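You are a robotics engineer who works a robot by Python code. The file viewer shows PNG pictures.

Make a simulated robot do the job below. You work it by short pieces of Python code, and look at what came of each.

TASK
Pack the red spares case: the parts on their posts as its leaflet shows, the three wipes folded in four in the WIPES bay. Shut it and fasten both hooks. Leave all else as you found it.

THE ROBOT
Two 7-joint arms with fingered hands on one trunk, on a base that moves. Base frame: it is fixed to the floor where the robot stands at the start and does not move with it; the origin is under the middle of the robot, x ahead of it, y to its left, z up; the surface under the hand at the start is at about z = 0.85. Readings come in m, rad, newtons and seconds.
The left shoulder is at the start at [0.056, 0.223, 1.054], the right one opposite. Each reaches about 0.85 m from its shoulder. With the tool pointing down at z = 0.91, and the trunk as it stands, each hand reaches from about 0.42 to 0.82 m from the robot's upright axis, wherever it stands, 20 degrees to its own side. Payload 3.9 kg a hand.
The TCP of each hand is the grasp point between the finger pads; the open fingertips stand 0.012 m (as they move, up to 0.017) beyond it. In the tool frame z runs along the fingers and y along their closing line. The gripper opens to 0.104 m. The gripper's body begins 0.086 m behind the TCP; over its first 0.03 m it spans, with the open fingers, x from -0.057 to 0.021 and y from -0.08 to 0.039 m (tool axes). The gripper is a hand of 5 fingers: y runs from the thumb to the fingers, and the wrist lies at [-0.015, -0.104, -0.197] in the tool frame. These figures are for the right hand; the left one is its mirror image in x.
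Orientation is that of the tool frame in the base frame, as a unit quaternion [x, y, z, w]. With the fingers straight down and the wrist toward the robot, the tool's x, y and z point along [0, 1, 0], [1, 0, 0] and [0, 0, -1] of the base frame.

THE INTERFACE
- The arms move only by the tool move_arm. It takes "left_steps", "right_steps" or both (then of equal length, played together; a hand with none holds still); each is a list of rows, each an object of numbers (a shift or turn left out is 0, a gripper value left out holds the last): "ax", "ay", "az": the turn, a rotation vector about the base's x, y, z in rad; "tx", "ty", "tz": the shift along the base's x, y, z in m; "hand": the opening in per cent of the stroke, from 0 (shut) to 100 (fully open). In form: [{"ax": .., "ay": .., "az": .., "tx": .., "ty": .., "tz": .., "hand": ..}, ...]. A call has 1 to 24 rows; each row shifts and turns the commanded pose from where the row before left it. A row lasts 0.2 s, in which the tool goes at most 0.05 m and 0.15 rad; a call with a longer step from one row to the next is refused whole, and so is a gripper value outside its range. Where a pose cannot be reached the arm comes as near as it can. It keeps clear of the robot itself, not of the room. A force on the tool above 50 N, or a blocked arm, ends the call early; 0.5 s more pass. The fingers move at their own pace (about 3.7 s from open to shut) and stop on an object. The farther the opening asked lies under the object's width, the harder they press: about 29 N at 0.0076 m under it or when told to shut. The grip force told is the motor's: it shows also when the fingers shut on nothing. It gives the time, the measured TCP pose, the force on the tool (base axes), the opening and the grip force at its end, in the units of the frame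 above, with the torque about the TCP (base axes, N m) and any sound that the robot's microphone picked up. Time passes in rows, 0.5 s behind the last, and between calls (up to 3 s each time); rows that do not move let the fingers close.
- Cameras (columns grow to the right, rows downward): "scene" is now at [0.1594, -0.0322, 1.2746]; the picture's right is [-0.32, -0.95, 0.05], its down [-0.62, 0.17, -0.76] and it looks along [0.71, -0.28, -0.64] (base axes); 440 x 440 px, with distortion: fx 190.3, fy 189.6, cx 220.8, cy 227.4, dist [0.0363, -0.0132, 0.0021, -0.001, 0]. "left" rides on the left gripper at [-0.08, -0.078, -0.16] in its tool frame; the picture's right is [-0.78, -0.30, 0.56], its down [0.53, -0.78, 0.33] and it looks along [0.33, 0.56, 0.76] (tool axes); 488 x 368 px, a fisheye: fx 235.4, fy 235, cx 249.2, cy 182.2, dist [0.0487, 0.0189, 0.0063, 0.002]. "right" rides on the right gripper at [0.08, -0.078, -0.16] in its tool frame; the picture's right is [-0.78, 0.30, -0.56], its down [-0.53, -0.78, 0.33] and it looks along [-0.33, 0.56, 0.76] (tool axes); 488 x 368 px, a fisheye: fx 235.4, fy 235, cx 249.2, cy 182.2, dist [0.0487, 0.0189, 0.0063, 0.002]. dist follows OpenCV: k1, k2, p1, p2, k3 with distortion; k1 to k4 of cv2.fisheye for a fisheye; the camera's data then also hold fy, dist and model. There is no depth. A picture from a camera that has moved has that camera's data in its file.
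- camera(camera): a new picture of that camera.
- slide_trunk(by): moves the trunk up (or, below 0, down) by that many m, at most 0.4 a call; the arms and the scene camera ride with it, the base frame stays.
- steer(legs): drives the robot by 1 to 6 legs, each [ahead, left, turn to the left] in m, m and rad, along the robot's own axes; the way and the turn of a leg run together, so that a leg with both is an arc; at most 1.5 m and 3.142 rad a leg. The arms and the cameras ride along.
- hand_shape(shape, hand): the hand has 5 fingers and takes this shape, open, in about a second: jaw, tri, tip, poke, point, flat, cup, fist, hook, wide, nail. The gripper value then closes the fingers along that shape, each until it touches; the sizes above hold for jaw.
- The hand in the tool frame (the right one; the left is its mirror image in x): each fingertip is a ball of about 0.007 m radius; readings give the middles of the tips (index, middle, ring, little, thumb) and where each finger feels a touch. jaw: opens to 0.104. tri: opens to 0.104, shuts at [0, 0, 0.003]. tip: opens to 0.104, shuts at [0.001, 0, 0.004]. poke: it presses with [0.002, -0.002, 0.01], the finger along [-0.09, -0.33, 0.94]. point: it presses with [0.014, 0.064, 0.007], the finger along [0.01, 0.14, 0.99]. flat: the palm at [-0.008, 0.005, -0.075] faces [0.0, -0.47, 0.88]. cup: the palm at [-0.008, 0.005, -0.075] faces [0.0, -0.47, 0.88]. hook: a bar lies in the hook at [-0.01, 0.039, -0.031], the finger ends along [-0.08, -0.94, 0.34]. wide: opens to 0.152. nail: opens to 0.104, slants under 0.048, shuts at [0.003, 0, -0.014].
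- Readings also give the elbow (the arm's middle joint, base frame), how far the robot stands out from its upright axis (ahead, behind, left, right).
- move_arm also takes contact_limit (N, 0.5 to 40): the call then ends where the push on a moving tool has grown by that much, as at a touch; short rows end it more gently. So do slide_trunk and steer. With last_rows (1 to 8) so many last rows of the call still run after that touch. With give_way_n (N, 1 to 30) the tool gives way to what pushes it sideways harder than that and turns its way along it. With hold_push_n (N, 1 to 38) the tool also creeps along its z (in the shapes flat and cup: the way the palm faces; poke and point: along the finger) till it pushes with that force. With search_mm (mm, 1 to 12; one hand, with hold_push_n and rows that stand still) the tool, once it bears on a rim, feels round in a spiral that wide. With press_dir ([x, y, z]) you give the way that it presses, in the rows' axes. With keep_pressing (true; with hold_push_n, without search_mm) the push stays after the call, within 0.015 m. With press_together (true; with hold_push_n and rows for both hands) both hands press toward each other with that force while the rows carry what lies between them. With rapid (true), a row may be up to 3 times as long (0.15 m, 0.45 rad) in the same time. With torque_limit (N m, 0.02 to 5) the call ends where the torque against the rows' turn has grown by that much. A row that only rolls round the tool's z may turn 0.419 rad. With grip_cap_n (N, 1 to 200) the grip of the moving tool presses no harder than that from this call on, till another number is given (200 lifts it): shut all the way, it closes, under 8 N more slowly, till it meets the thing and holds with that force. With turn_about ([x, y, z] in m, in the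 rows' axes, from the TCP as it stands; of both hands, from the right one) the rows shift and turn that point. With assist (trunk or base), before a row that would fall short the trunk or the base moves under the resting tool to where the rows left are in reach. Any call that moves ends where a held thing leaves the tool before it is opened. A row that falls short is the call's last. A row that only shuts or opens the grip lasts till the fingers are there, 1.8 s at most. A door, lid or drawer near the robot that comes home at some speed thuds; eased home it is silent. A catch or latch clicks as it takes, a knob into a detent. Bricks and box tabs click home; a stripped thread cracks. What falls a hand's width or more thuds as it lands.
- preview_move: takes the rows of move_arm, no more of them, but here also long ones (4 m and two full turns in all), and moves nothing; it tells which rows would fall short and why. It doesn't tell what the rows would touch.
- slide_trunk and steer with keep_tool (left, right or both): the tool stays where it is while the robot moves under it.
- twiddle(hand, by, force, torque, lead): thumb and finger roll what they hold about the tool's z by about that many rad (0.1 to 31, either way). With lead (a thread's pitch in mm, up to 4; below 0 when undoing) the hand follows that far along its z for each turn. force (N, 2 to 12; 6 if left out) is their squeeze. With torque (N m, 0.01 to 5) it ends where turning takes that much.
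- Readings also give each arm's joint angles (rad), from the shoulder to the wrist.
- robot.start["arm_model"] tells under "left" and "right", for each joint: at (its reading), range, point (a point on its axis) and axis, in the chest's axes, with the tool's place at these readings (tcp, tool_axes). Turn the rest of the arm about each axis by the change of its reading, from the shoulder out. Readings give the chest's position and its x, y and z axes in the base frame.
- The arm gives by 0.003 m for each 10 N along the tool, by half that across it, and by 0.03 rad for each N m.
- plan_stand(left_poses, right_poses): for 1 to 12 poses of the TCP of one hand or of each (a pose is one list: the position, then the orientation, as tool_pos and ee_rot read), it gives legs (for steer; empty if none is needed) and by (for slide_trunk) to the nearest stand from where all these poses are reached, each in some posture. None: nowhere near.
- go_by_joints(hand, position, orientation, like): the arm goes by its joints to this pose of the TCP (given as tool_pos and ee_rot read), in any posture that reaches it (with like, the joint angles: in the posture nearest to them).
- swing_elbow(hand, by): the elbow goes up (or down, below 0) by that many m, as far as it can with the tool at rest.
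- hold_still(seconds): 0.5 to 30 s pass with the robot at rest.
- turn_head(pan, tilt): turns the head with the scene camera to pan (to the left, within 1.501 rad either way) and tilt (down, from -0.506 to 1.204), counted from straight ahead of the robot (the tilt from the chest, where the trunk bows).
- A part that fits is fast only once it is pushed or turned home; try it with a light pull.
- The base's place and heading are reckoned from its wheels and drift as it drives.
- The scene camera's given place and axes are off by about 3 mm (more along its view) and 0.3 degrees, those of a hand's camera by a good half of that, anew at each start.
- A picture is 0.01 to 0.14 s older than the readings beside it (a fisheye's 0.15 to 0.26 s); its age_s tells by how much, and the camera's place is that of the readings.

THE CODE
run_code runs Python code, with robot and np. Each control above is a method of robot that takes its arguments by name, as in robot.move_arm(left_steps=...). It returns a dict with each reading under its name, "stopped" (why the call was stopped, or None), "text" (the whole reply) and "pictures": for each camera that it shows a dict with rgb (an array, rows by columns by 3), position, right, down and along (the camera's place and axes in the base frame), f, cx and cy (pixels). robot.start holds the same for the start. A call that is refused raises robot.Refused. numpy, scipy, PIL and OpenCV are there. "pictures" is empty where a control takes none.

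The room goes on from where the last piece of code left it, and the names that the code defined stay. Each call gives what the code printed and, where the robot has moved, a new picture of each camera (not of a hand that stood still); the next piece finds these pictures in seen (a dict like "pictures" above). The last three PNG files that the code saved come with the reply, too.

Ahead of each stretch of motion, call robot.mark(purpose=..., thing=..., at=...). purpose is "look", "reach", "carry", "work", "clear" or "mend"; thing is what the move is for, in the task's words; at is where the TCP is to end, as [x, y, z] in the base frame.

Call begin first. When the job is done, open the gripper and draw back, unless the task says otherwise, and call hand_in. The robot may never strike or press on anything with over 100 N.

Request:
begin()

```text
The code runs in /workdir/runs/start0.
time: 0.0
left_tool_pos: [0.4345, -0.0427, 1.0903]
left_ee_rot: [0.707, 0.707, -0.001, -0.001]
left_force: [0.0, 0.0, 0.0]
left_torque: [0.0, 0.0, 0.0]
left_grip_width: 0.1037
left_gripper_force: 0.1
left_shape: jaw
left_fingertips: [[-0.0057, 0.0575, 0.0035], [0.011, 0.0594, 0.0033], [0.0282, 0.0601, 0.0005], [0.0426, 0.0575, -0.0191], [-0.0006, -0.0586, 0.0012]]
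left_joint angles: [2.367, 0.22, -1.487, 1.742, -1.567, 1.651, -1.62]
left_elbow: [0.316, 0.275, 1.248]
right_tool_pos: [0.3605, -0.49, 0.9595]
right_ee_rot: [0.707, 0.707, 0.001, -0.001]
right_force: [0.0, 0.0, 0.0]
right_torque: [0.0, 0.0, 0.0]
right_grip_width: 0.1037
right_gripper_force: 0.1
right_shape: jaw
right_fingertips: [[0.0057, 0.058, 0.0031], [-0.011, 0.0589, 0.0042], [-0.0281, 0.0593, -0.0001], [-0.0432, 0.0564, -0.0192], [0.0, -0.0592, 0.0026]]
right_joint angles: [0.003, 1.159, 0.918, 2.061, 1.353, -1.761, 0.155]
right_elbow: [0.05, -0.53, 0.938]
trunk travel left (down, up): [-0.178, 0.213]
robot x, y, heading: [0.0017, 0.0039, -0.0]
stands out: [0.51, 0.42, 0.33, 0.6]
chest position: [0.0177, -0.0023, 1.0603]
chest axes: [[0.9867, 0.0004, -0.1625], [0.0, 1.0, 0.0022], [0.1625, -0.0022, 0.9867]]
head pan, tilt: [-0.333, 0.546]
at 0 s; pictures: scene, right, left
```

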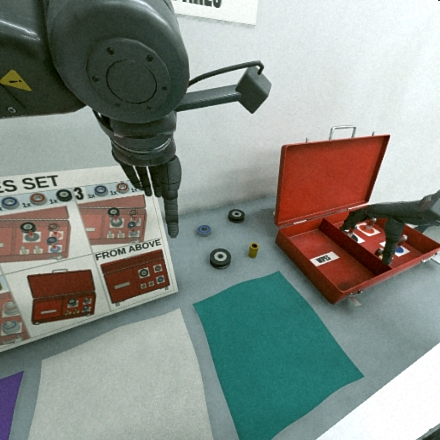

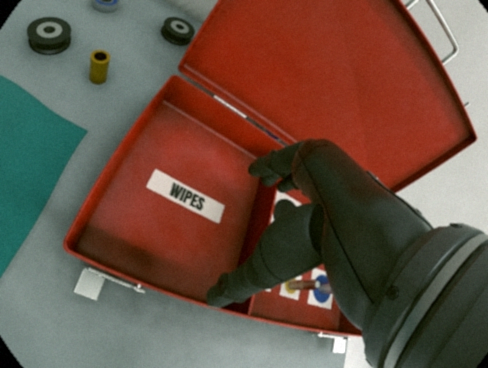

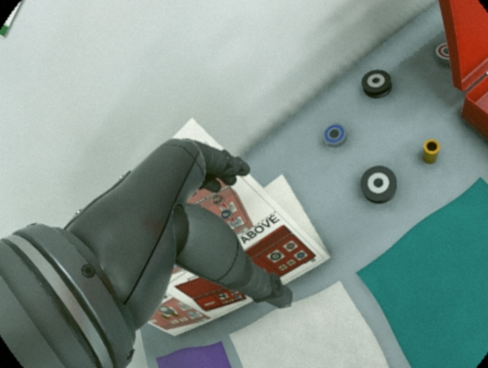

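```python
import os, json
from PIL import Image
print(os.getcwd(), os.listdir('.'))
s=robot.start
print(s.keys())
print(s['arm_model'])
for k,p in s['pictures'].items():
    print(k,{a:(b if a!='rgb' else b.shape) for a,b in p.items()})
def save(p,name,sc=2,box=None):
    im=Image.fromarray(np.asarray(p['rgb']).astype(np.uint8))
    if box: im=im.crop(box)
    im=im.resize((int(im.width*sc),int(im.height*sc)),Image.BICUBIC)
    im.save(name)
save(s['pictures']['scene'],'a.png',2.5)
save(s['pictures']['scene'],'b.png',5,(0,160,200,360))
print([m for m in dir(robot) if not m.startswith('_')])
```

```text
/workdir/runs/start0 ['now.json', '.link', '.new', '.mark', '.shown', 'printed.txt', 'pics']
dict_keys(['stopped', 'text', 'time', 'left_tool_pos', 'left_ee_rot', 'left_force', 'left_torque', 'left_grip_width', 'left_gripper_force', 'left_shape', 'left_fingertips', 'left_joint angles', 'left_elbow', 'right_tool_pos', 'right_ee_rot', 'right_force', 'right_torque', 'right_grip_width', 'right_gripper_force', 'right_shape', 'right_fingertips', 'right_joint angles', 'right_elbow', 'trunk travel left (down, up)', 'robot x, y, heading', 'stands out', 'chest position', 'chest axes', 'head pan, tilt', 'pictures', 'arm_model'])
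{'left': {'at': [2.36736, 0.21991, -1.48685, 1.74166, -1.56765, 1.65161, -1.61914], 'range': [[-1.15192, 2.96706], [-0.40143, 2.56563], [-2.56563, 2.56563], [0.03491, 2.51327], [-2.86234, 2.86234], [-2.00713, 2.00713], [-3.00197, 3.00197]], 'point': [[0.0391, 0.1558, 0.0002], [0.0392, 0.2254, 0.0], [0.1062, 0.2469, 0.0686], [0.2644, 0.2778, 0.2329], [0.2757, 0.1825, 0.2566], [0.2704, -0.0221, 0.276], [0.3101, -0.0223, 0.238]], 'axis': [[-0.0004, -1.0, 0.0022], [-0.7155, 0.0018, 0.6987], [-0.6819, -0.2194, -0.6978], [0.7257, -0.0836, -0.6829], [0.0257, 0.9952, -0.0945], [0.6898, 0.0507, 0.7223], [-0.7233, 0.0031, 0.6905]], 'slides': [False, False, False, False, False, False, False], 'tcp': [0.4054, -0.0379, 0.0983], 'tool_axes': [[0.0006, 1.0, -0.0039], [0.9868, 0.0, 0.1621], [0.1621, -0.0039, -0.9868]]}, 'right': {'at': [0.00314, 1.15942, 0.91787, 2.06158, 1.35193, -1.76121, 0.15568], 'range': [[-1.15192, 2.96706], [-0.40143, 2.56563], [-2.56563, 2.56563], [0.03491, 2.51327], [-2.86234, 2.86234], [-2.00713, 2.00713], [-3.00197, 3.00197]], 'point': [[0.039, -0.1512, 0.0008], [0.039, -0.2207, 0.001], [0.0391, -0.3109, -0.0381], [0.0515, -0.5276, -0.1147], [0.1088, -0.5319, -0.0343], [0.2183, -0.5004, 0.1368], [0.2581, -0.5005, 0.0989]], 'axis': [[-0.0004, -1.0, 0.0022], [-1.0, 0.0003, -0.0039], [0.0012, -0.9174, -0.3979], [-0.7966, -0.2415, 0.5542], [0.5326, 0.1534, 0.8324], [0.1062, -0.9878, 0.1141], [0.7237, -0.0019, -0.6902]], 'slides': [False, False, False, False, False, False, False], 'tcp': [0.3534, -0.4858, -0.0408], 'tool_axes': [[0.0008, 1.0, -0.0018], [0.9867, -0.0005, 0.1626], [0.1626, -0.002, -0.9867]]}}
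scene {'position': array([ 0.1594, -0.0322,  1.2746]), 'right': array([-0.3224, -0.9452,  0.051 ]), 'down': array([-0.6237,  0.1716, -0.7626]), 'along': array([ 0.7121, -0.2777, -0.6448]), 'f': 190.3, 'cx': 220.8, 'cy': 227.4, 'fy': 189.6, 'dist': array([ 0.0363, -0.0132,  0.0021, -0.001 ,  0.    ]), 'model': 'radial', 'age_s': 0.106, 'rgb': (440, 440, 3)}
right {'position': array([ 0.2833, -0.4107,  1.1195]), 'right': array([ 0.2961, -0.7777,  0.5545]), 'down': array([-0.7775, -0.5334, -0.3329]), 'along': array([ 0.5547, -0.3326, -0.7627]), 'f': 235.4, 'cx': 249.2, 'cy': 182.2, 'fy': 235.0, 'dist': array([0.0487, 0.0189, 0.0063, 0.002 ]), 'model': 'fisheye', 'age_s': 0.159, 'rgb': (368, 488, 3)}
left {'position': array([ 0.3564, -0.1226,  1.25  ]), 'right': array([-0.2972, -0.7758, -0.5567]), 'down': array([-0.7771,  0.5352, -0.331 ]), 'along': array([ 0.5547,  0.3343, -0.7619]), 'f': 235.4, 'cx': 249.2, 'cy': 182.2, 'fy': 235.0, 'dist': array([0.0487, 0.0189, 0.0063, 0.002 ]), 'model': 'fisheye', 'age_s': 0.203, 'rgb': (368, 488, 3)}
['Refused', 'start']
at 0 s; pictures: a.png, b.png
```

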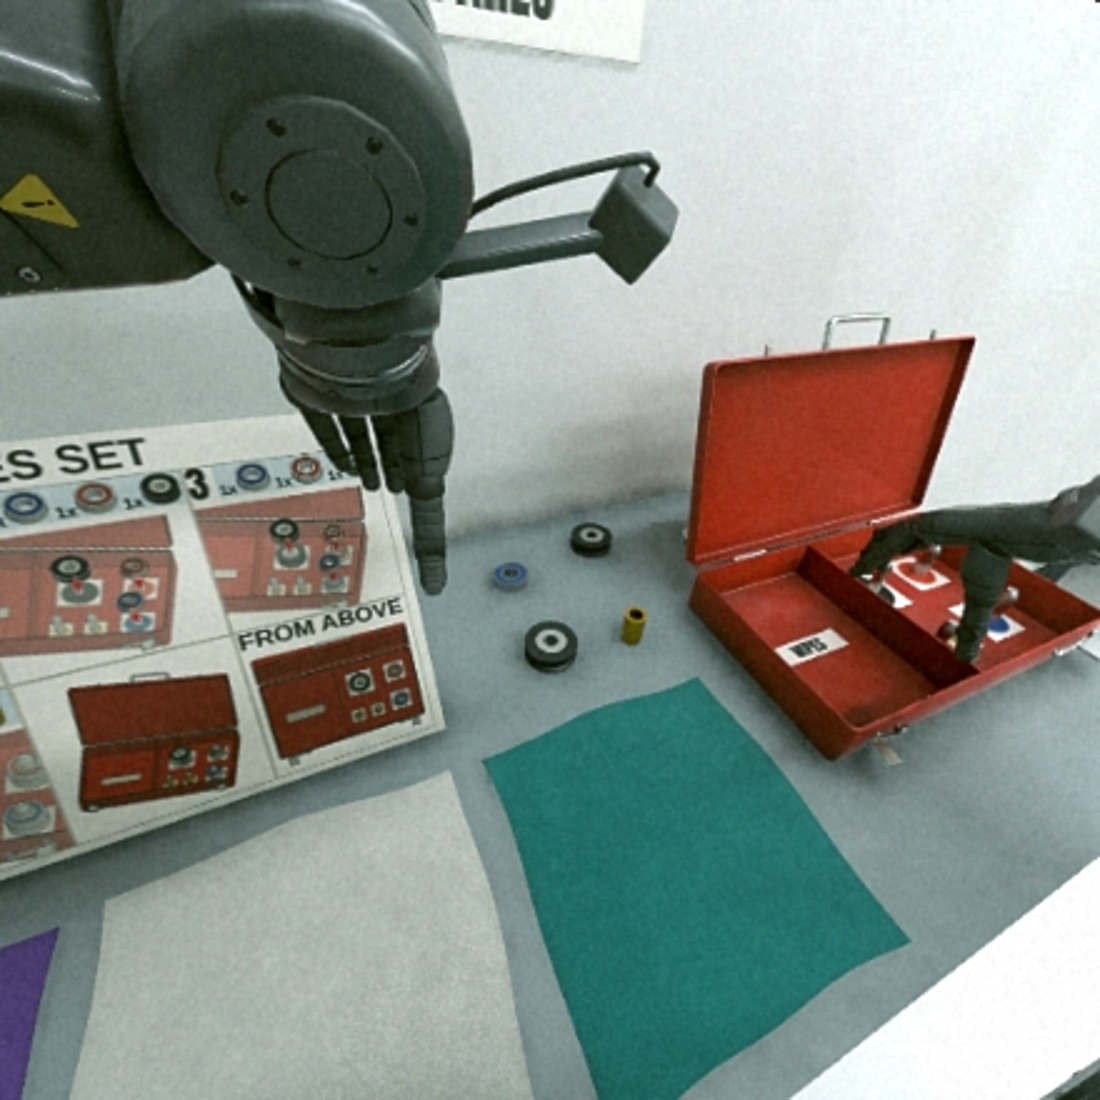

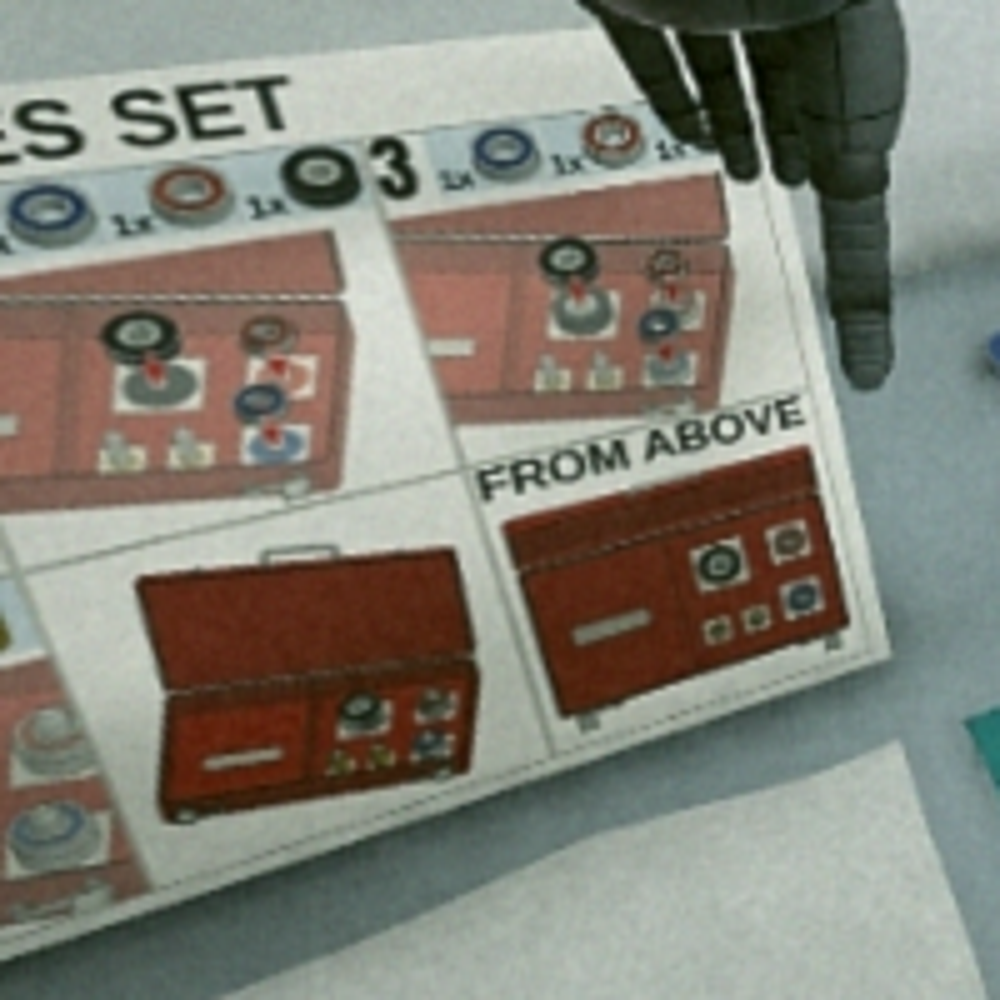

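```python
import cv2
from scipy.spatial.transform import Rotation as Rot
P={}
P['s0']=s['pictures']['scene'];P['r0']=s['pictures']['right'];P['l0']=s['pictures']['left']
robot.mark(purpose='look',thing='leaflet',at=list(s['left_tool_pos']))
r=robot.turn_head(pan=0.35,tilt=0.55)
print(r['text'])
p=robot.camera(camera='scene')['pictures']['scene'];P['s1']=p
print({a:b for a,b in p.items() if a!='rgb'})
save(p,'a.png',2.5)
```

```text
time: 1.5
left_tool_pos: [0.4347, -0.0426, 1.0903]
left_ee_rot: [0.707, 0.707, 0.0, -0.001]
left_force: [0.0, 0.0, -0.1]
left_torque: [0.0, -0.01, 0.0]
left_grip_width: 0.1037
left_gripper_force: 0.0
left_shape: jaw
left_fingertips: [[-0.0057, 0.0575, 0.0035], [0.011, 0.0594, 0.0033], [0.0282, 0.0601, 0.0005], [0.0426, 0.0575, -0.0191], [-0.0006, -0.0586, 0.0012]]
left_joint angles: [2.367, 0.22, -1.487, 1.74, -1.567, 1.653, -1.621]
left_elbow: [0.316, 0.275, 1.248]
right_tool_pos: [0.3606, -0.4898, 0.9591]
right_ee_rot: [0.707, 0.707, 0.001, -0.002]
right_force: [-0.1, 0.1, 0.1]
right_torque: [-0.01, -0.01, 0.0]
right_grip_width: 0.1037
right_gripper_force: 0.0
right_shape: jaw
right_fingertips: [[0.0057, 0.058, 0.0031], [-0.011, 0.0589, 0.0042], [-0.0281, 0.0593, -0.0001], [-0.0432, 0.0564, -0.0192], [0.0, -0.0592, 0.0026]]
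right_joint angles: [0.003, 1.159, 0.916, 2.061, 1.353, -1.761, 0.157]
right_elbow: [0.05, -0.53, 0.937]
trunk travel left (down, up): [-0.178, 0.213]
robot x, y, heading: [0.0017, 0.0039, -0.0]
stands out: [0.51, 0.42, 0.33, 0.6]
chest position: [0.0177, -0.0023, 1.0603]
chest axes: [[0.9867, 0.0004, -0.1624], [0.0, 1.0, 0.0022], [0.1624, -0.0021, 0.9867]]
head pan, tilt: [0.351, 0.55]
{'position': array([0.1587, 0.0281, 1.2746]), 'right': array([ 0.3395, -0.9388, -0.0579]), 'down': array([-0.6222, -0.178 , -0.7624]), 'along': array([ 0.7054,  0.2949, -0.6445]), 'f': 190.3, 'cx': 220.8, 'cy': 227.4, 'fy': 189.6, 'dist': array([ 0.0363, -0.0132,  0.0021, -0.001 ,  0.    ]), 'model': 'radial', 'age_s': 0.129}
at 1 s; pictures: scene, a.png
```

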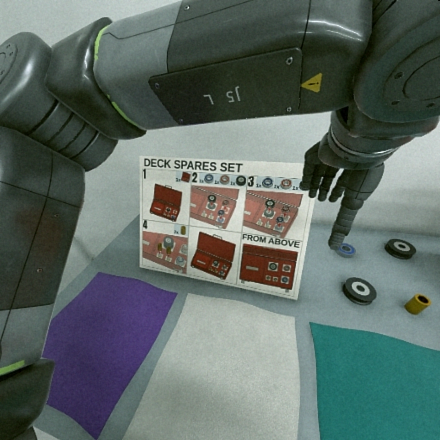

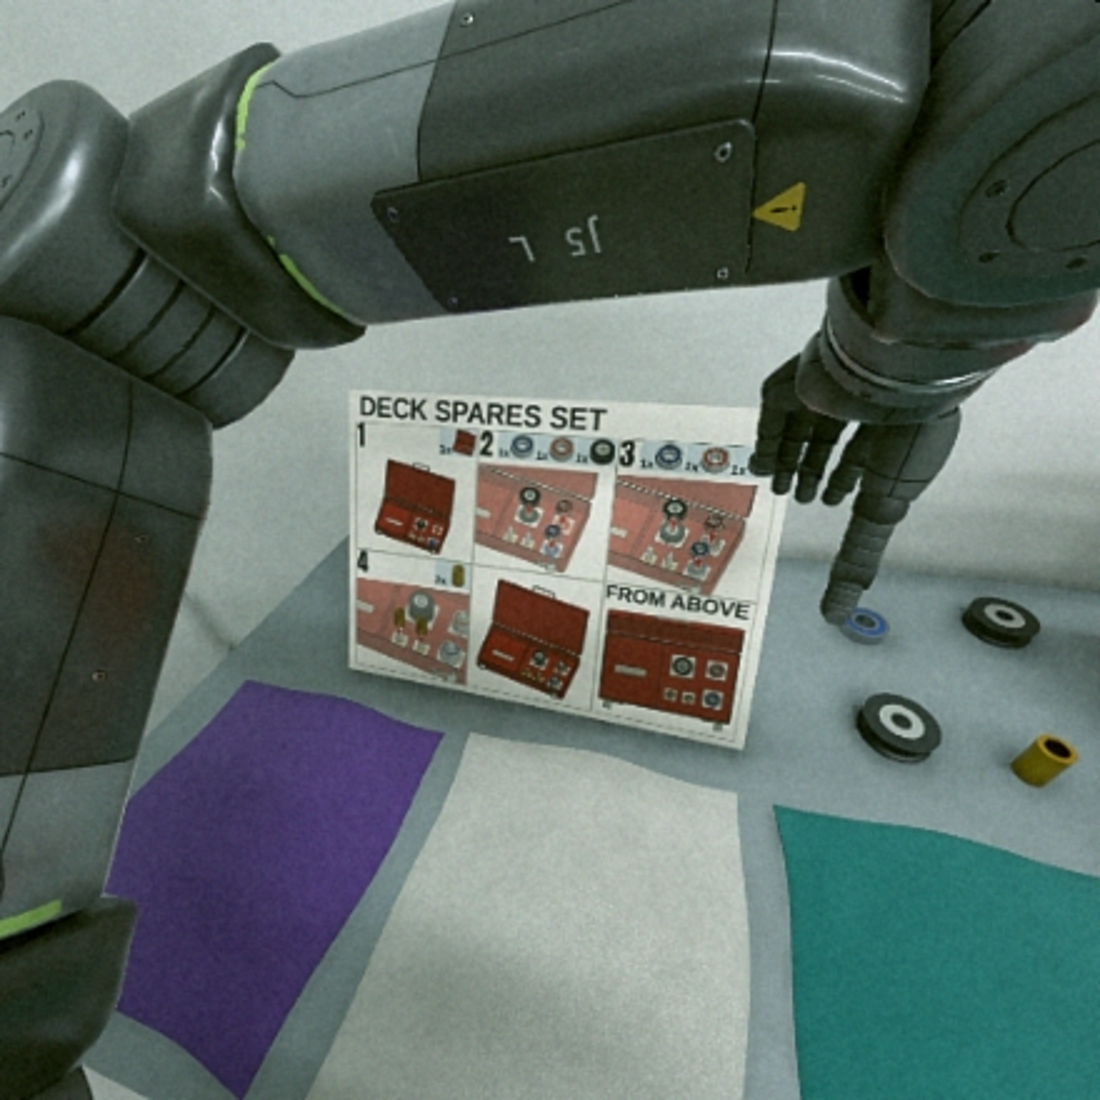

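```python
def avg(cam,n=6):
    ps=[robot.camera(camera=cam)['pictures'][cam] for i in range(n)]
    p=dict(ps[-1]); p['rgb']=np.mean([q['rgb'].astype(float) for q in ps],0).round().astype(np.uint8)
    return p
p=avg('scene',6);P['s1']=p
save(p,'a.png',7,(135,150,320,305))
print(np.abs(p['rgb'].astype(float)-seen['scene']['rgb']).mean())
```

```text
2.2542665289256196
at 1 s; pictures: a.png
```

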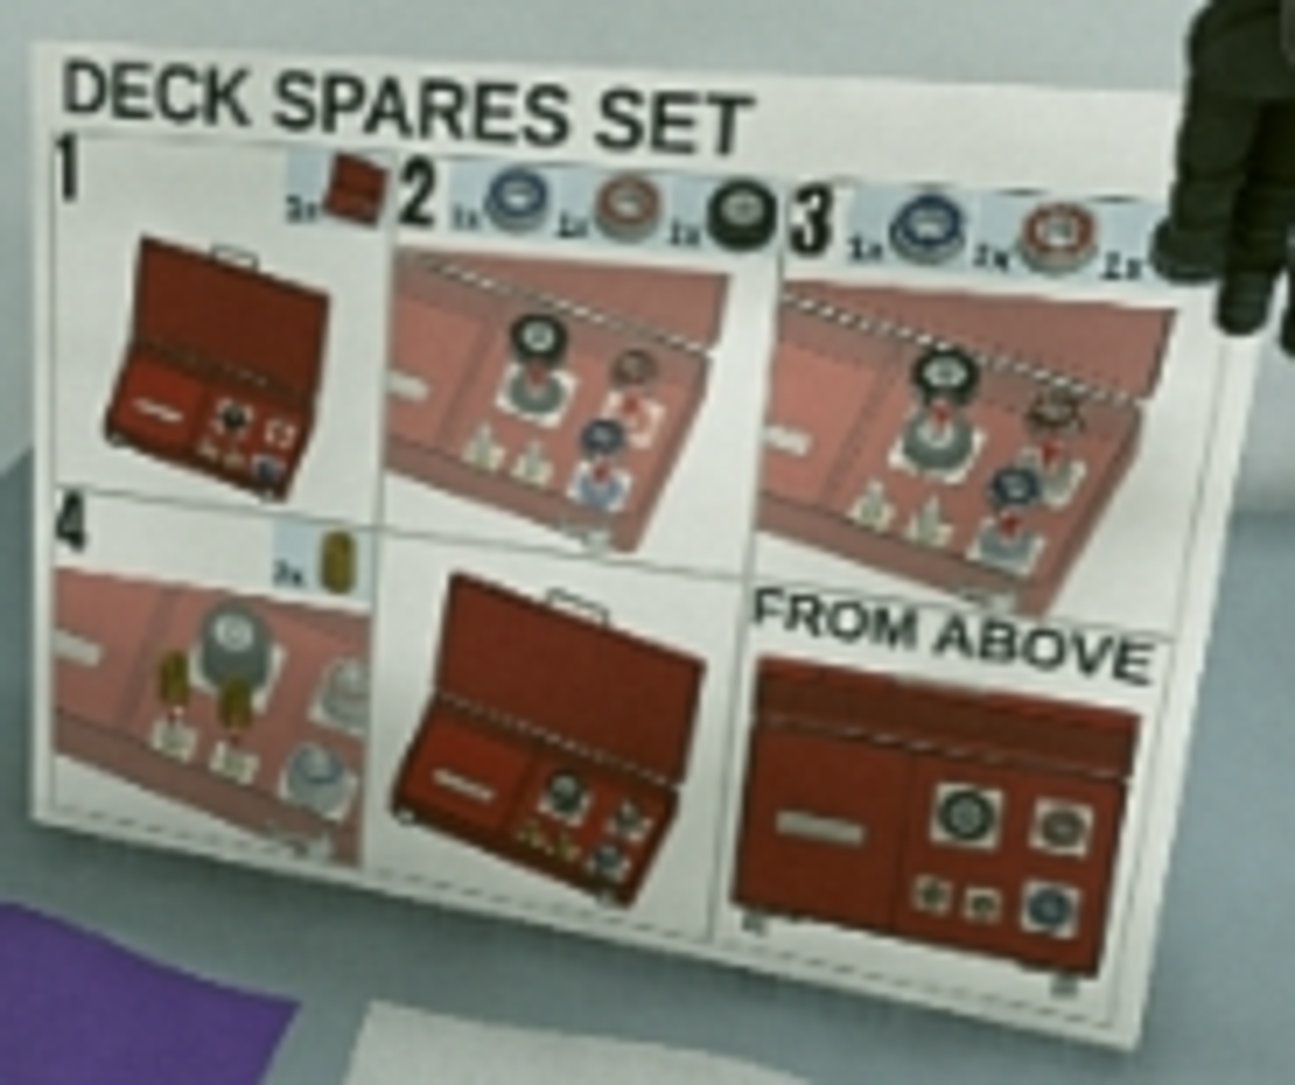

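```python
robot.mark(purpose='look',thing='red spares case',at=list(s['right_tool_pos']))
r=robot.turn_head(pan=-0.9,tilt=0.6)
p=avg('scene',6);P['s2']=p
print({a:b for a,b in p.items() if a!='rgb'})
save(p,'a.png',2.5)
P['r0']=avg('right',4);P['l0']=avg('left',4)
save(P['r0'],'b.png',2.5)
save(P['l0'],'c.png',2.5)
```

```text
{'position': array([ 0.1289, -0.0721,  1.2746]), 'right': array([-0.7734, -0.6213,  0.1259]), 'down': array([-0.4805,  0.445 , -0.7557]), 'along': array([ 0.4134, -0.645 , -0.6427]), 'f': 190.3, 'cx': 220.8, 'cy': 227.4, 'fy': 189.6, 'dist': array([ 0.0363, -0.0132,  0.0021, -0.001 ,  0.    ]), 'model': 'radial', 'age_s': 0.121}
at 3 s; pictures: scene, a.png, b.png, c.png
```

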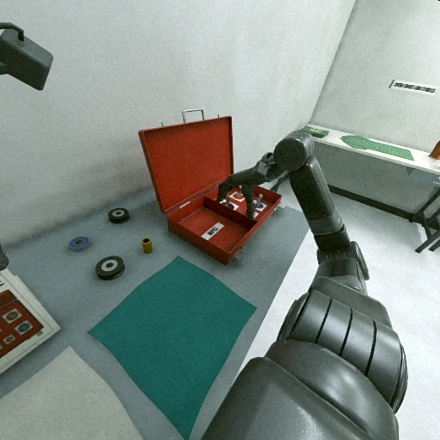

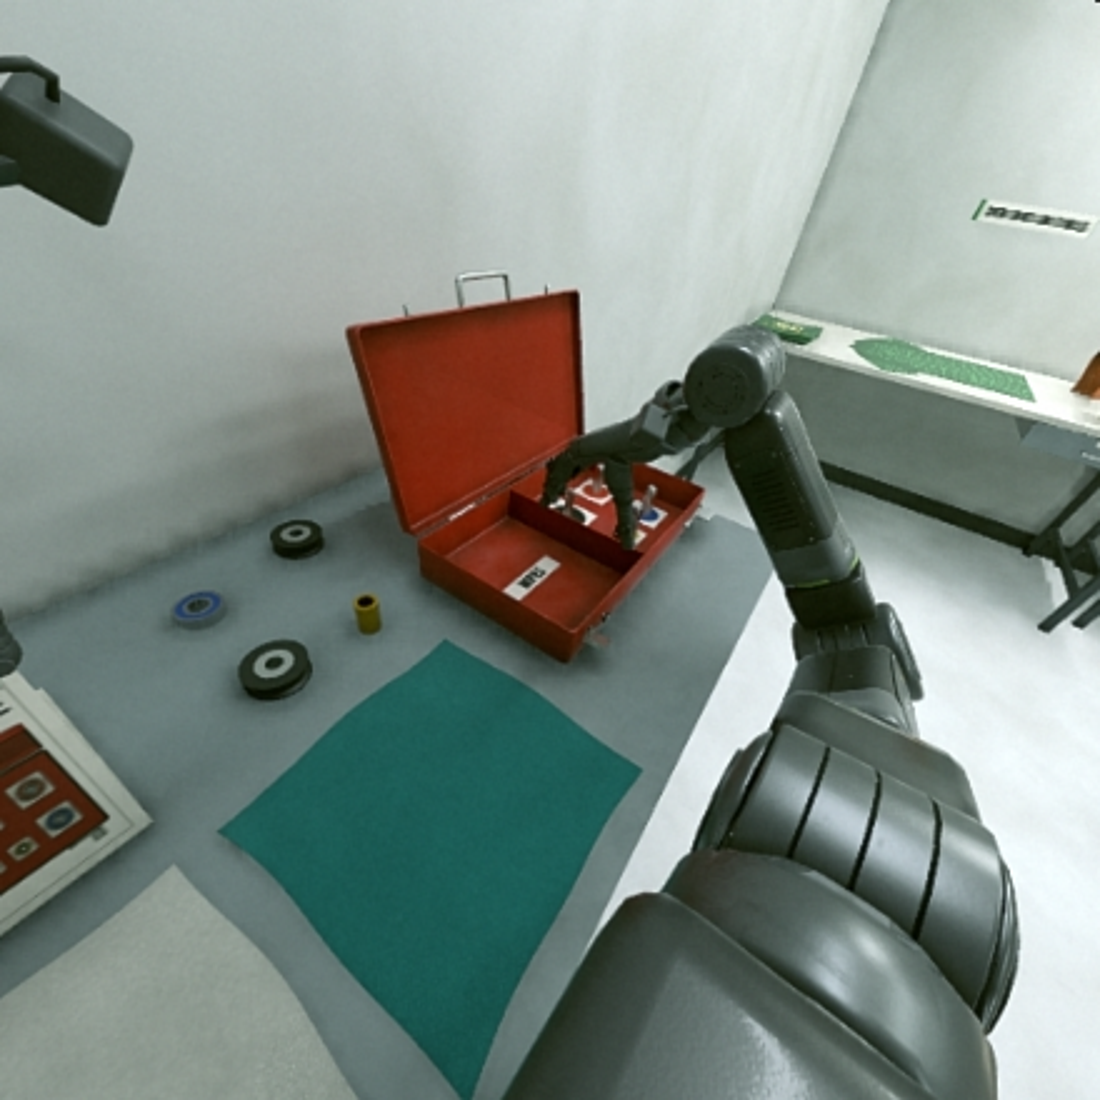

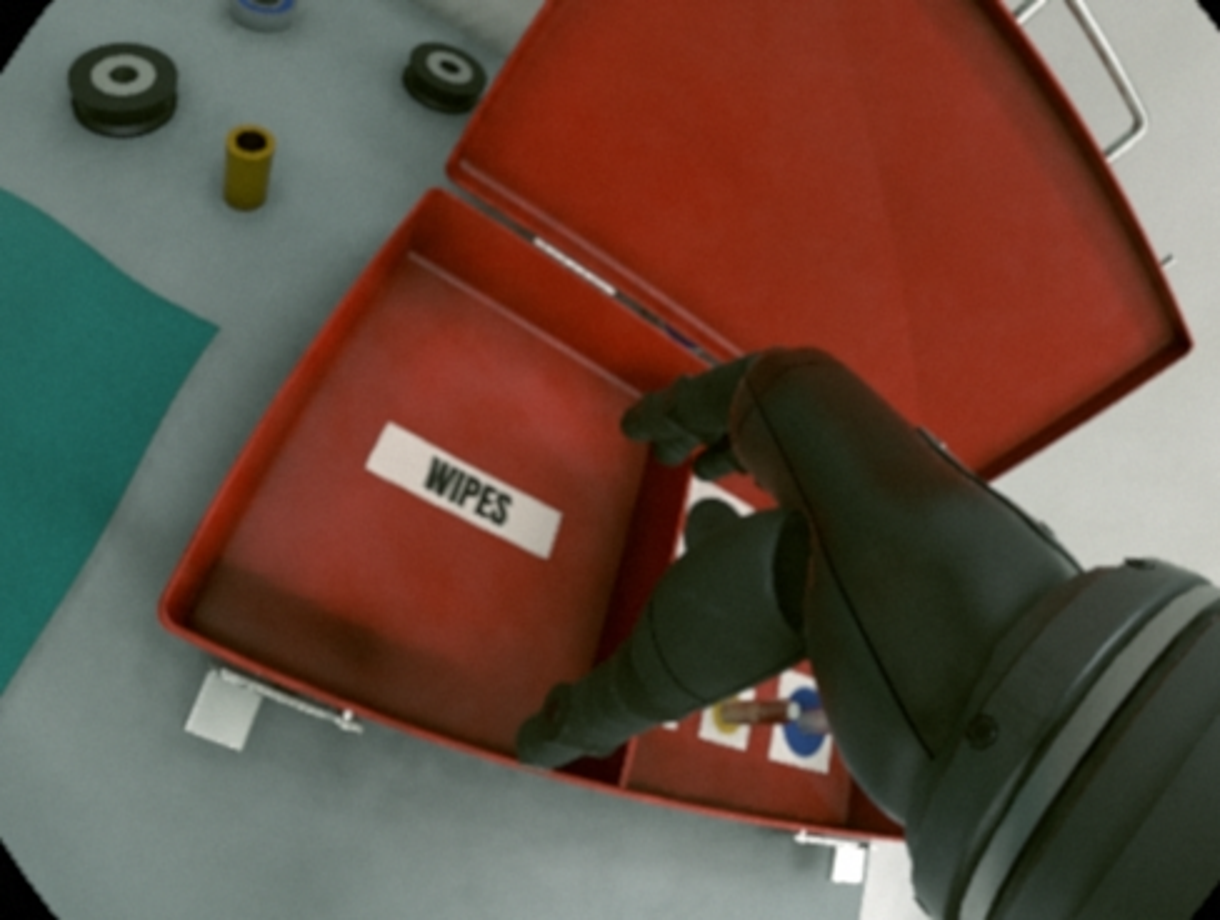

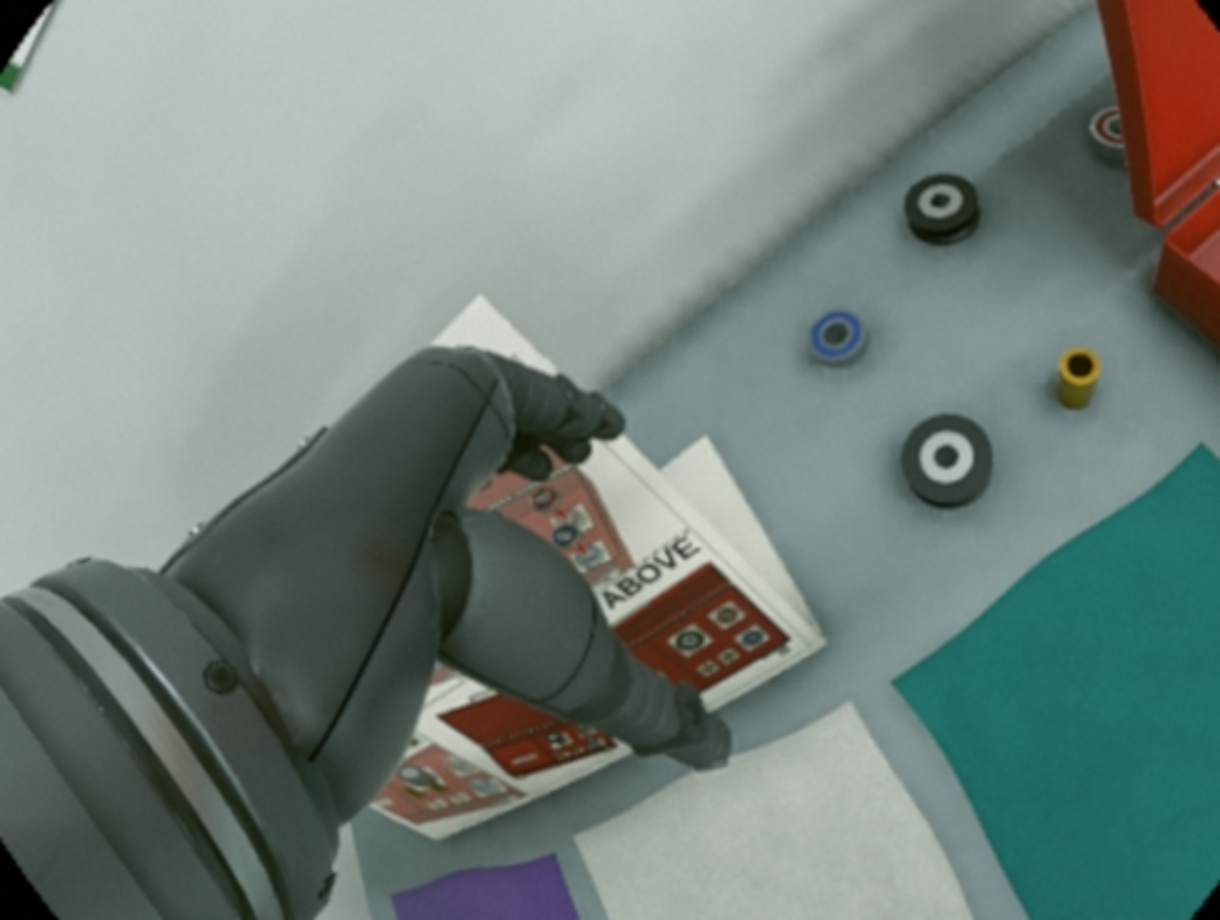

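```python
def KD(p):
    K=np.array([[p['f'],0,p['cx']],[0,p['fy'],p['cy']],[0,0,1.]]);return K,np.array(p['dist'],float)
def Rm(p): return np.stack([p['right'],p['down'],p['along']],1)
def ray(p,uv):
    K,D=KD(p);uv=np.array(uv,float).reshape(-1,1,2)
    if p['model']=='fisheye': n=cv2.fisheye.undistortPoints(uv,K,D.reshape(4,1))
    else: n=cv2.undistortPointsIter(uv,K,D,None,None,(3,100,1e-9))
    n=n.reshape(-1,2);d=np.c_[n,np.ones(len(n))]@Rm(p).T
    return d/np.linalg.norm(d,axis=1,keepdims=True)
def onz(p,uv,z):
    d=ray(p,uv);o=np.array(p['position']);t=(z-o[2])/d[:,2]
    return (o+d*t[:,None]).squeeze()
def proj(p,X):
    X=np.array(X,float).reshape(-1,3);c=(X-p['position'])@Rm(p);K,D=KD(p)
    if p['model']=='fisheye':
        r=np.hypot(c[:,0],c[:,1]);th=np.arctan2(r,c[:,2]);td=th*(1+D[0]*th**2+D[1]*th**4+D[2]*th**6+D[3]*th**8)
        k=td/np.maximum(r,1e-9);x=c[:,0]*k;y=c[:,1]*k
    else:
        x0=c[:,0]/c[:,2];y0=c[:,1]/c[:,2];r2=x0**2+y0**2;f=1+D[0]*r2+D[1]*r2**2+D[4]*r2**3
        x=x0*f+2*D[2]*x0*y0+D[3]*(r2+2*x0**2);y=y0*f+D[2]*(r2+2*y0**2)+2*D[3]*x0*y0
        bad=(c[:,2]<=0)|(r2>3.2);x[bad]=-99;y[bad]=-99
    return np.c_[x*K[0,0]+K[0,2],y*K[1,1]+K[1,2]]
def tri(obs):
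    A=np.zeros((3,3));b=np.zeros(3)
    for p,uv in obs:
        d=ray(p,uv)[0];M=np.eye(3)-np.outer(d,d);A+=M;b+=M@p['position']
    X=np.linalg.solve(A,b)
    return X,[np.round(proj(p,X)[0]-uv,1) for p,uv in obs]
def topview(p,z,x0,x1,y0,y1,res=0.001,grid=0.05,name=None):
    # up = +x, left = +y
    xs=np.arange(x1,x0,-res);ys=np.arange(y1,y0,-res)
    Y,X=np.meshgrid(ys,xs);uv=proj(p,np.c_[X.ravel(),Y.ravel(),np.full(X.size,z)]).astype(np.float32)
    im=cv2.remap(p['rgb'],uv[:,0].reshape(X.shape),uv[:,1].reshape(X.shape),cv2.INTER_CUBIC)
    im=np.ascontiguousarray(im)
    if grid:
        ov=im.copy()
        for x in np.arange(np.ceil(x0/grid)*grid,x1,grid):
            v=int(round((x1-x)/res));cv2.line(ov,(0,v),(im.shape[1],v),(255,255,0),1);cv2.putText(im,'%.3f'%x,(2,v-2),0,0.4,(255,255,255),1)
        for y in np.arange(np.ceil(y0/grid)*grid,y1,grid):
            u=int(round((y1-y)/res));cv2.line(ov,(u,0),(u,im.shape[0]),(255,255,0),1);cv2.putText(im,'%.3f'%y,(u+2,12),0,0.4,(255,255,255),1)
        im=cv2.addWeighted(im,0.75,ov,0.25,0)
    if name: Image.fromarray(im).save(name)
    return im
np.set_printoptions(precision=4,suppress=True,linewidth=150)
def px(u,v,sc=2.5,box=(0,0)): return np.array([(u+0.5)/sc-0.5+box[0],(v+0.5)/sc-0.5+box[1]])
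# triangulate a few things
print('teal corner',tri([(P['s0'],px(697,677)),(P['s2'],px(446,639)),(P['r0'],px(220,327)),(P['l0'],px(1202,443))]))
print('teal corner2',tri([(P['s0'],px(482,760)),(P['s2'],px(218,831)),(P['s1'],px(774,805)),(P['l0'],px(892,683))]))
print('sheave1',tri([(P['s0'],px(551,640)),(P['s2'],px(274,662)),(P['r0'],px(123,74)),(P['l0'],px(946,457))]))
print('sheave2',tri([(P['s0'],px(591,534)),(P['s2'],px(296,533)),(P['r0'],px(451,67)),(P['l0'],px(940,200))]))
print('yellow',tri([(P['s0'],px(636,613)),(P['s2'],px(366,600)),(P['r0'],px(250,140)),(P['l0'],px(1080,363))]))
print('blue',tri([(P['s0'],px(510,572)),(P['s2'],px(197,605)),(P['l0'],px(836,333))]))
topview(P['s0'],0.85,0.15,0.8,-0.8,0.3,name='a.png')
topview(P['s1'],0.85,0.15,0.8,-0.4,0.7,name='b.png')
topview(P['s2'],0.85,0.1,0.8,-0.95,0.15,name='c.png')
```

```text
teal corner (array([ 0.4061, -0.3091,  0.8548]), [array([1.1, 0.2]), array([ 0., -0.]), array([-0. , -0.5]), array([-1.6,  0.2])])
teal corner2 (array([ 0.3816, -0.0635,  0.8559]), [array([0.4, 0.5]), array([-0.5,  0.5]), array([1.2, 0.5]), array([-1.6, -0.4])])
sheave1 (array([ 0.486 , -0.1652,  0.8734]), [array([0.7, 0.3]), array([0. , 0.3]), array([ 0.7, -0.8]), array([-0.8,  0.3])])
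sheave2 (array([ 0.6619, -0.2864,  0.8722]), [array([0.7, 0.3]), array([-0.1, -0.1]), array([ 0.6, -0.4]), array([-1.1,  0.8])])
yellow (array([ 0.48  , -0.2641,  0.8943]), [array([0.9, 0.3]), array([0. , 0.1]), array([ 1.2, -1.2]), array([-1.2,  1.1])])
blue (array([ 0.6198, -0.1537,  0.8649]), [array([0.5, 0.2]), array([ 0.2, -0.2]), array([-1.1,  0.2])])
at 3 s; pictures: a.png, b.png, c.png
```

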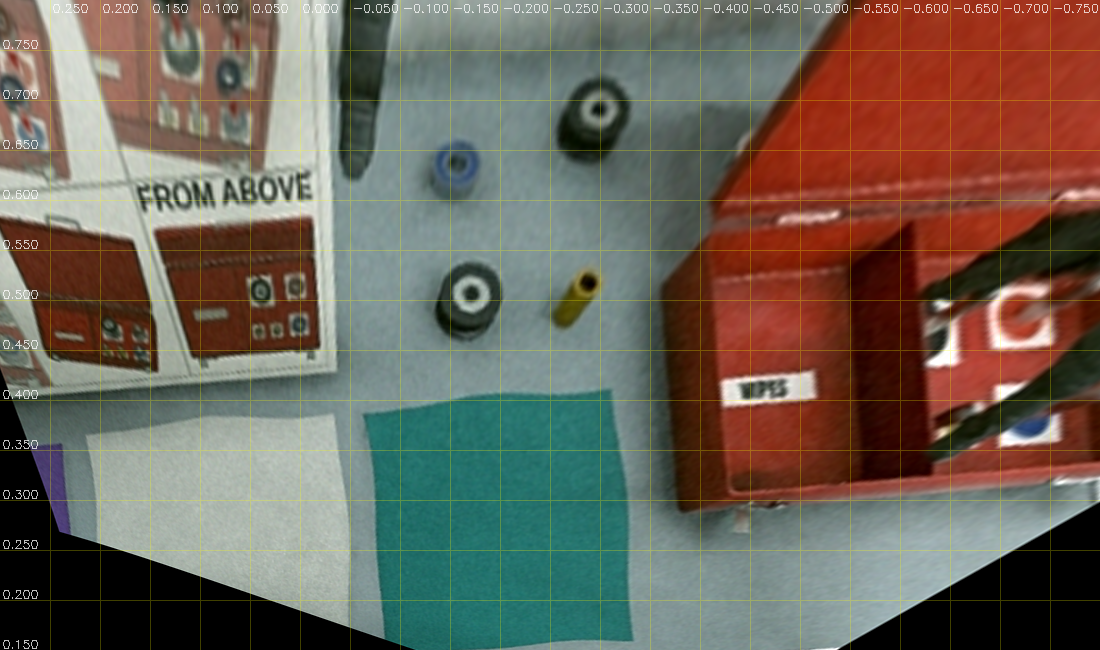

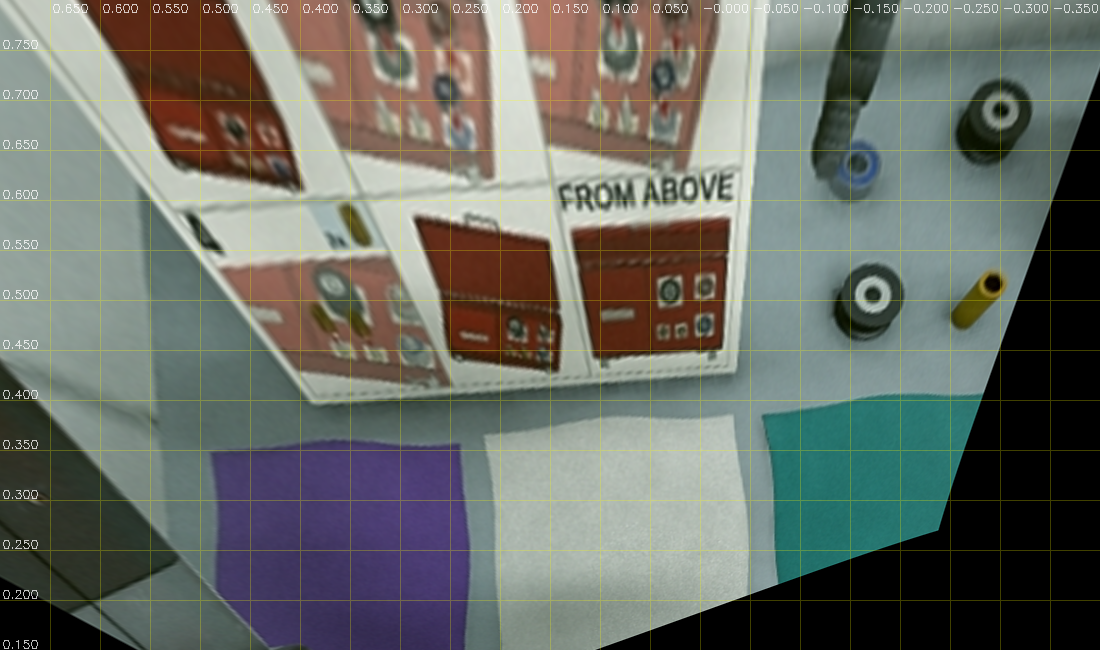

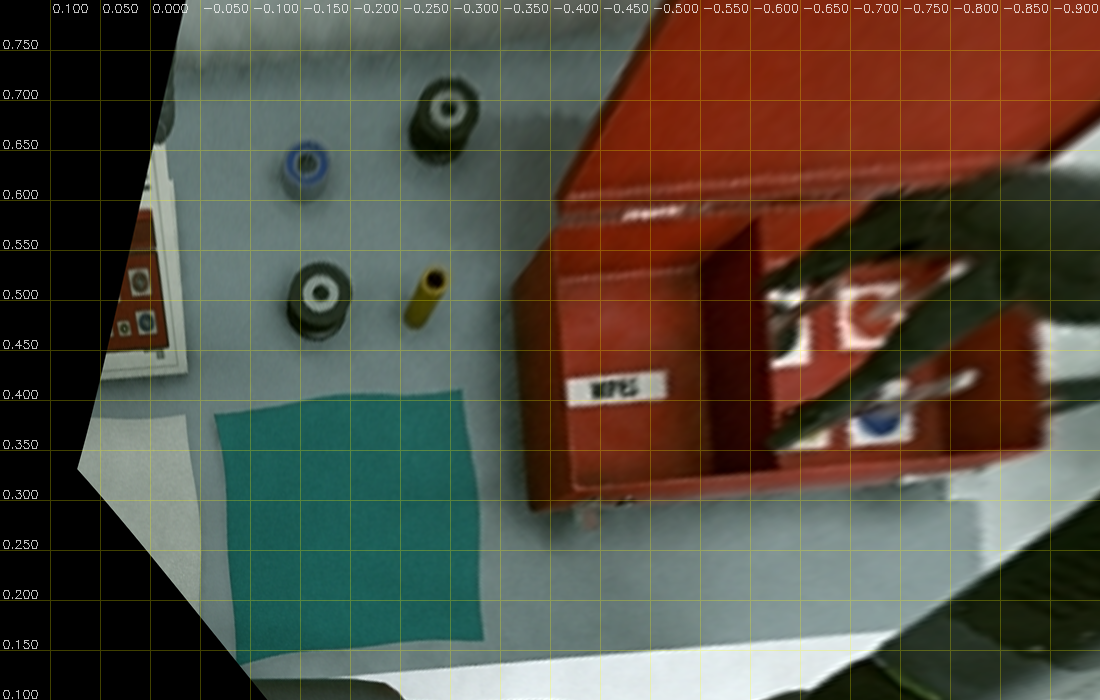

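```python
def crop(p,box,sc,name,step=10,pts=None,lines=None):
    im=Image.fromarray(np.asarray(p['rgb']).astype(np.uint8)).crop(box)
    im=np.array(im.resize((int(im.width*sc),int(im.height*sc)),Image.BICUBIC))
    f=lambda u,v:(int(round((u-box[0]+0.5)*sc-0.5)),int(round((v-box[1]+0.5)*sc-0.5)))
    if step:
        for u in range((box[0]//step+1)*step,box[2],step):
            x,_=f(u,0);cv2.line(im,(x,0),(x,8),(255,255,0),1);cv2.putText(im,str(u),(x-12,20),0,0.38,(255,255,0),1)
        for v in range((box[1]//step+1)*step,box[3],step):
            _,y=f(0,v);cv2.line(im,(0,y),(8,y),(255,255,0),1);cv2.putText(im,str(v),(10,y+4),0,0.38,(255,255,0),1)
    if pts is not None:
        for u,v in proj(p,pts):
            if abs(u)<2000 and abs(v)<2000: cv2.drawMarker(im,f(u,v),(0,255,0),cv2.MARKER_CROSS,9,1)
    if lines is not None:
        for L in lines:
            L=np.array(L,float);Q=np.concatenate([np.linspace(a,b,12) for a,b in zip(L[:-1],L[1:])])
            uv=proj(p,Q);uv=uv[(np.abs(uv)<2000).all(1)&(uv[:,0]>-90)]
            if len(uv)>1: cv2.polylines(im,[np.array([f(*a) for a in uv],np.int32)],False,(0,255,255),1,cv2.LINE_AA)
    if name: Image.fromarray(im).save(name)
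    return im
_=crop(P['s0'],(260,115,440,315),6,'a.png')
_=crop(P['s2'],(130,100,300,275),6,'b.png')
_=crop(P['r0'],(55,230,175,320),8,'c.png')
```

```text
at 3 s; pictures: a.png, b.png, c.png
```

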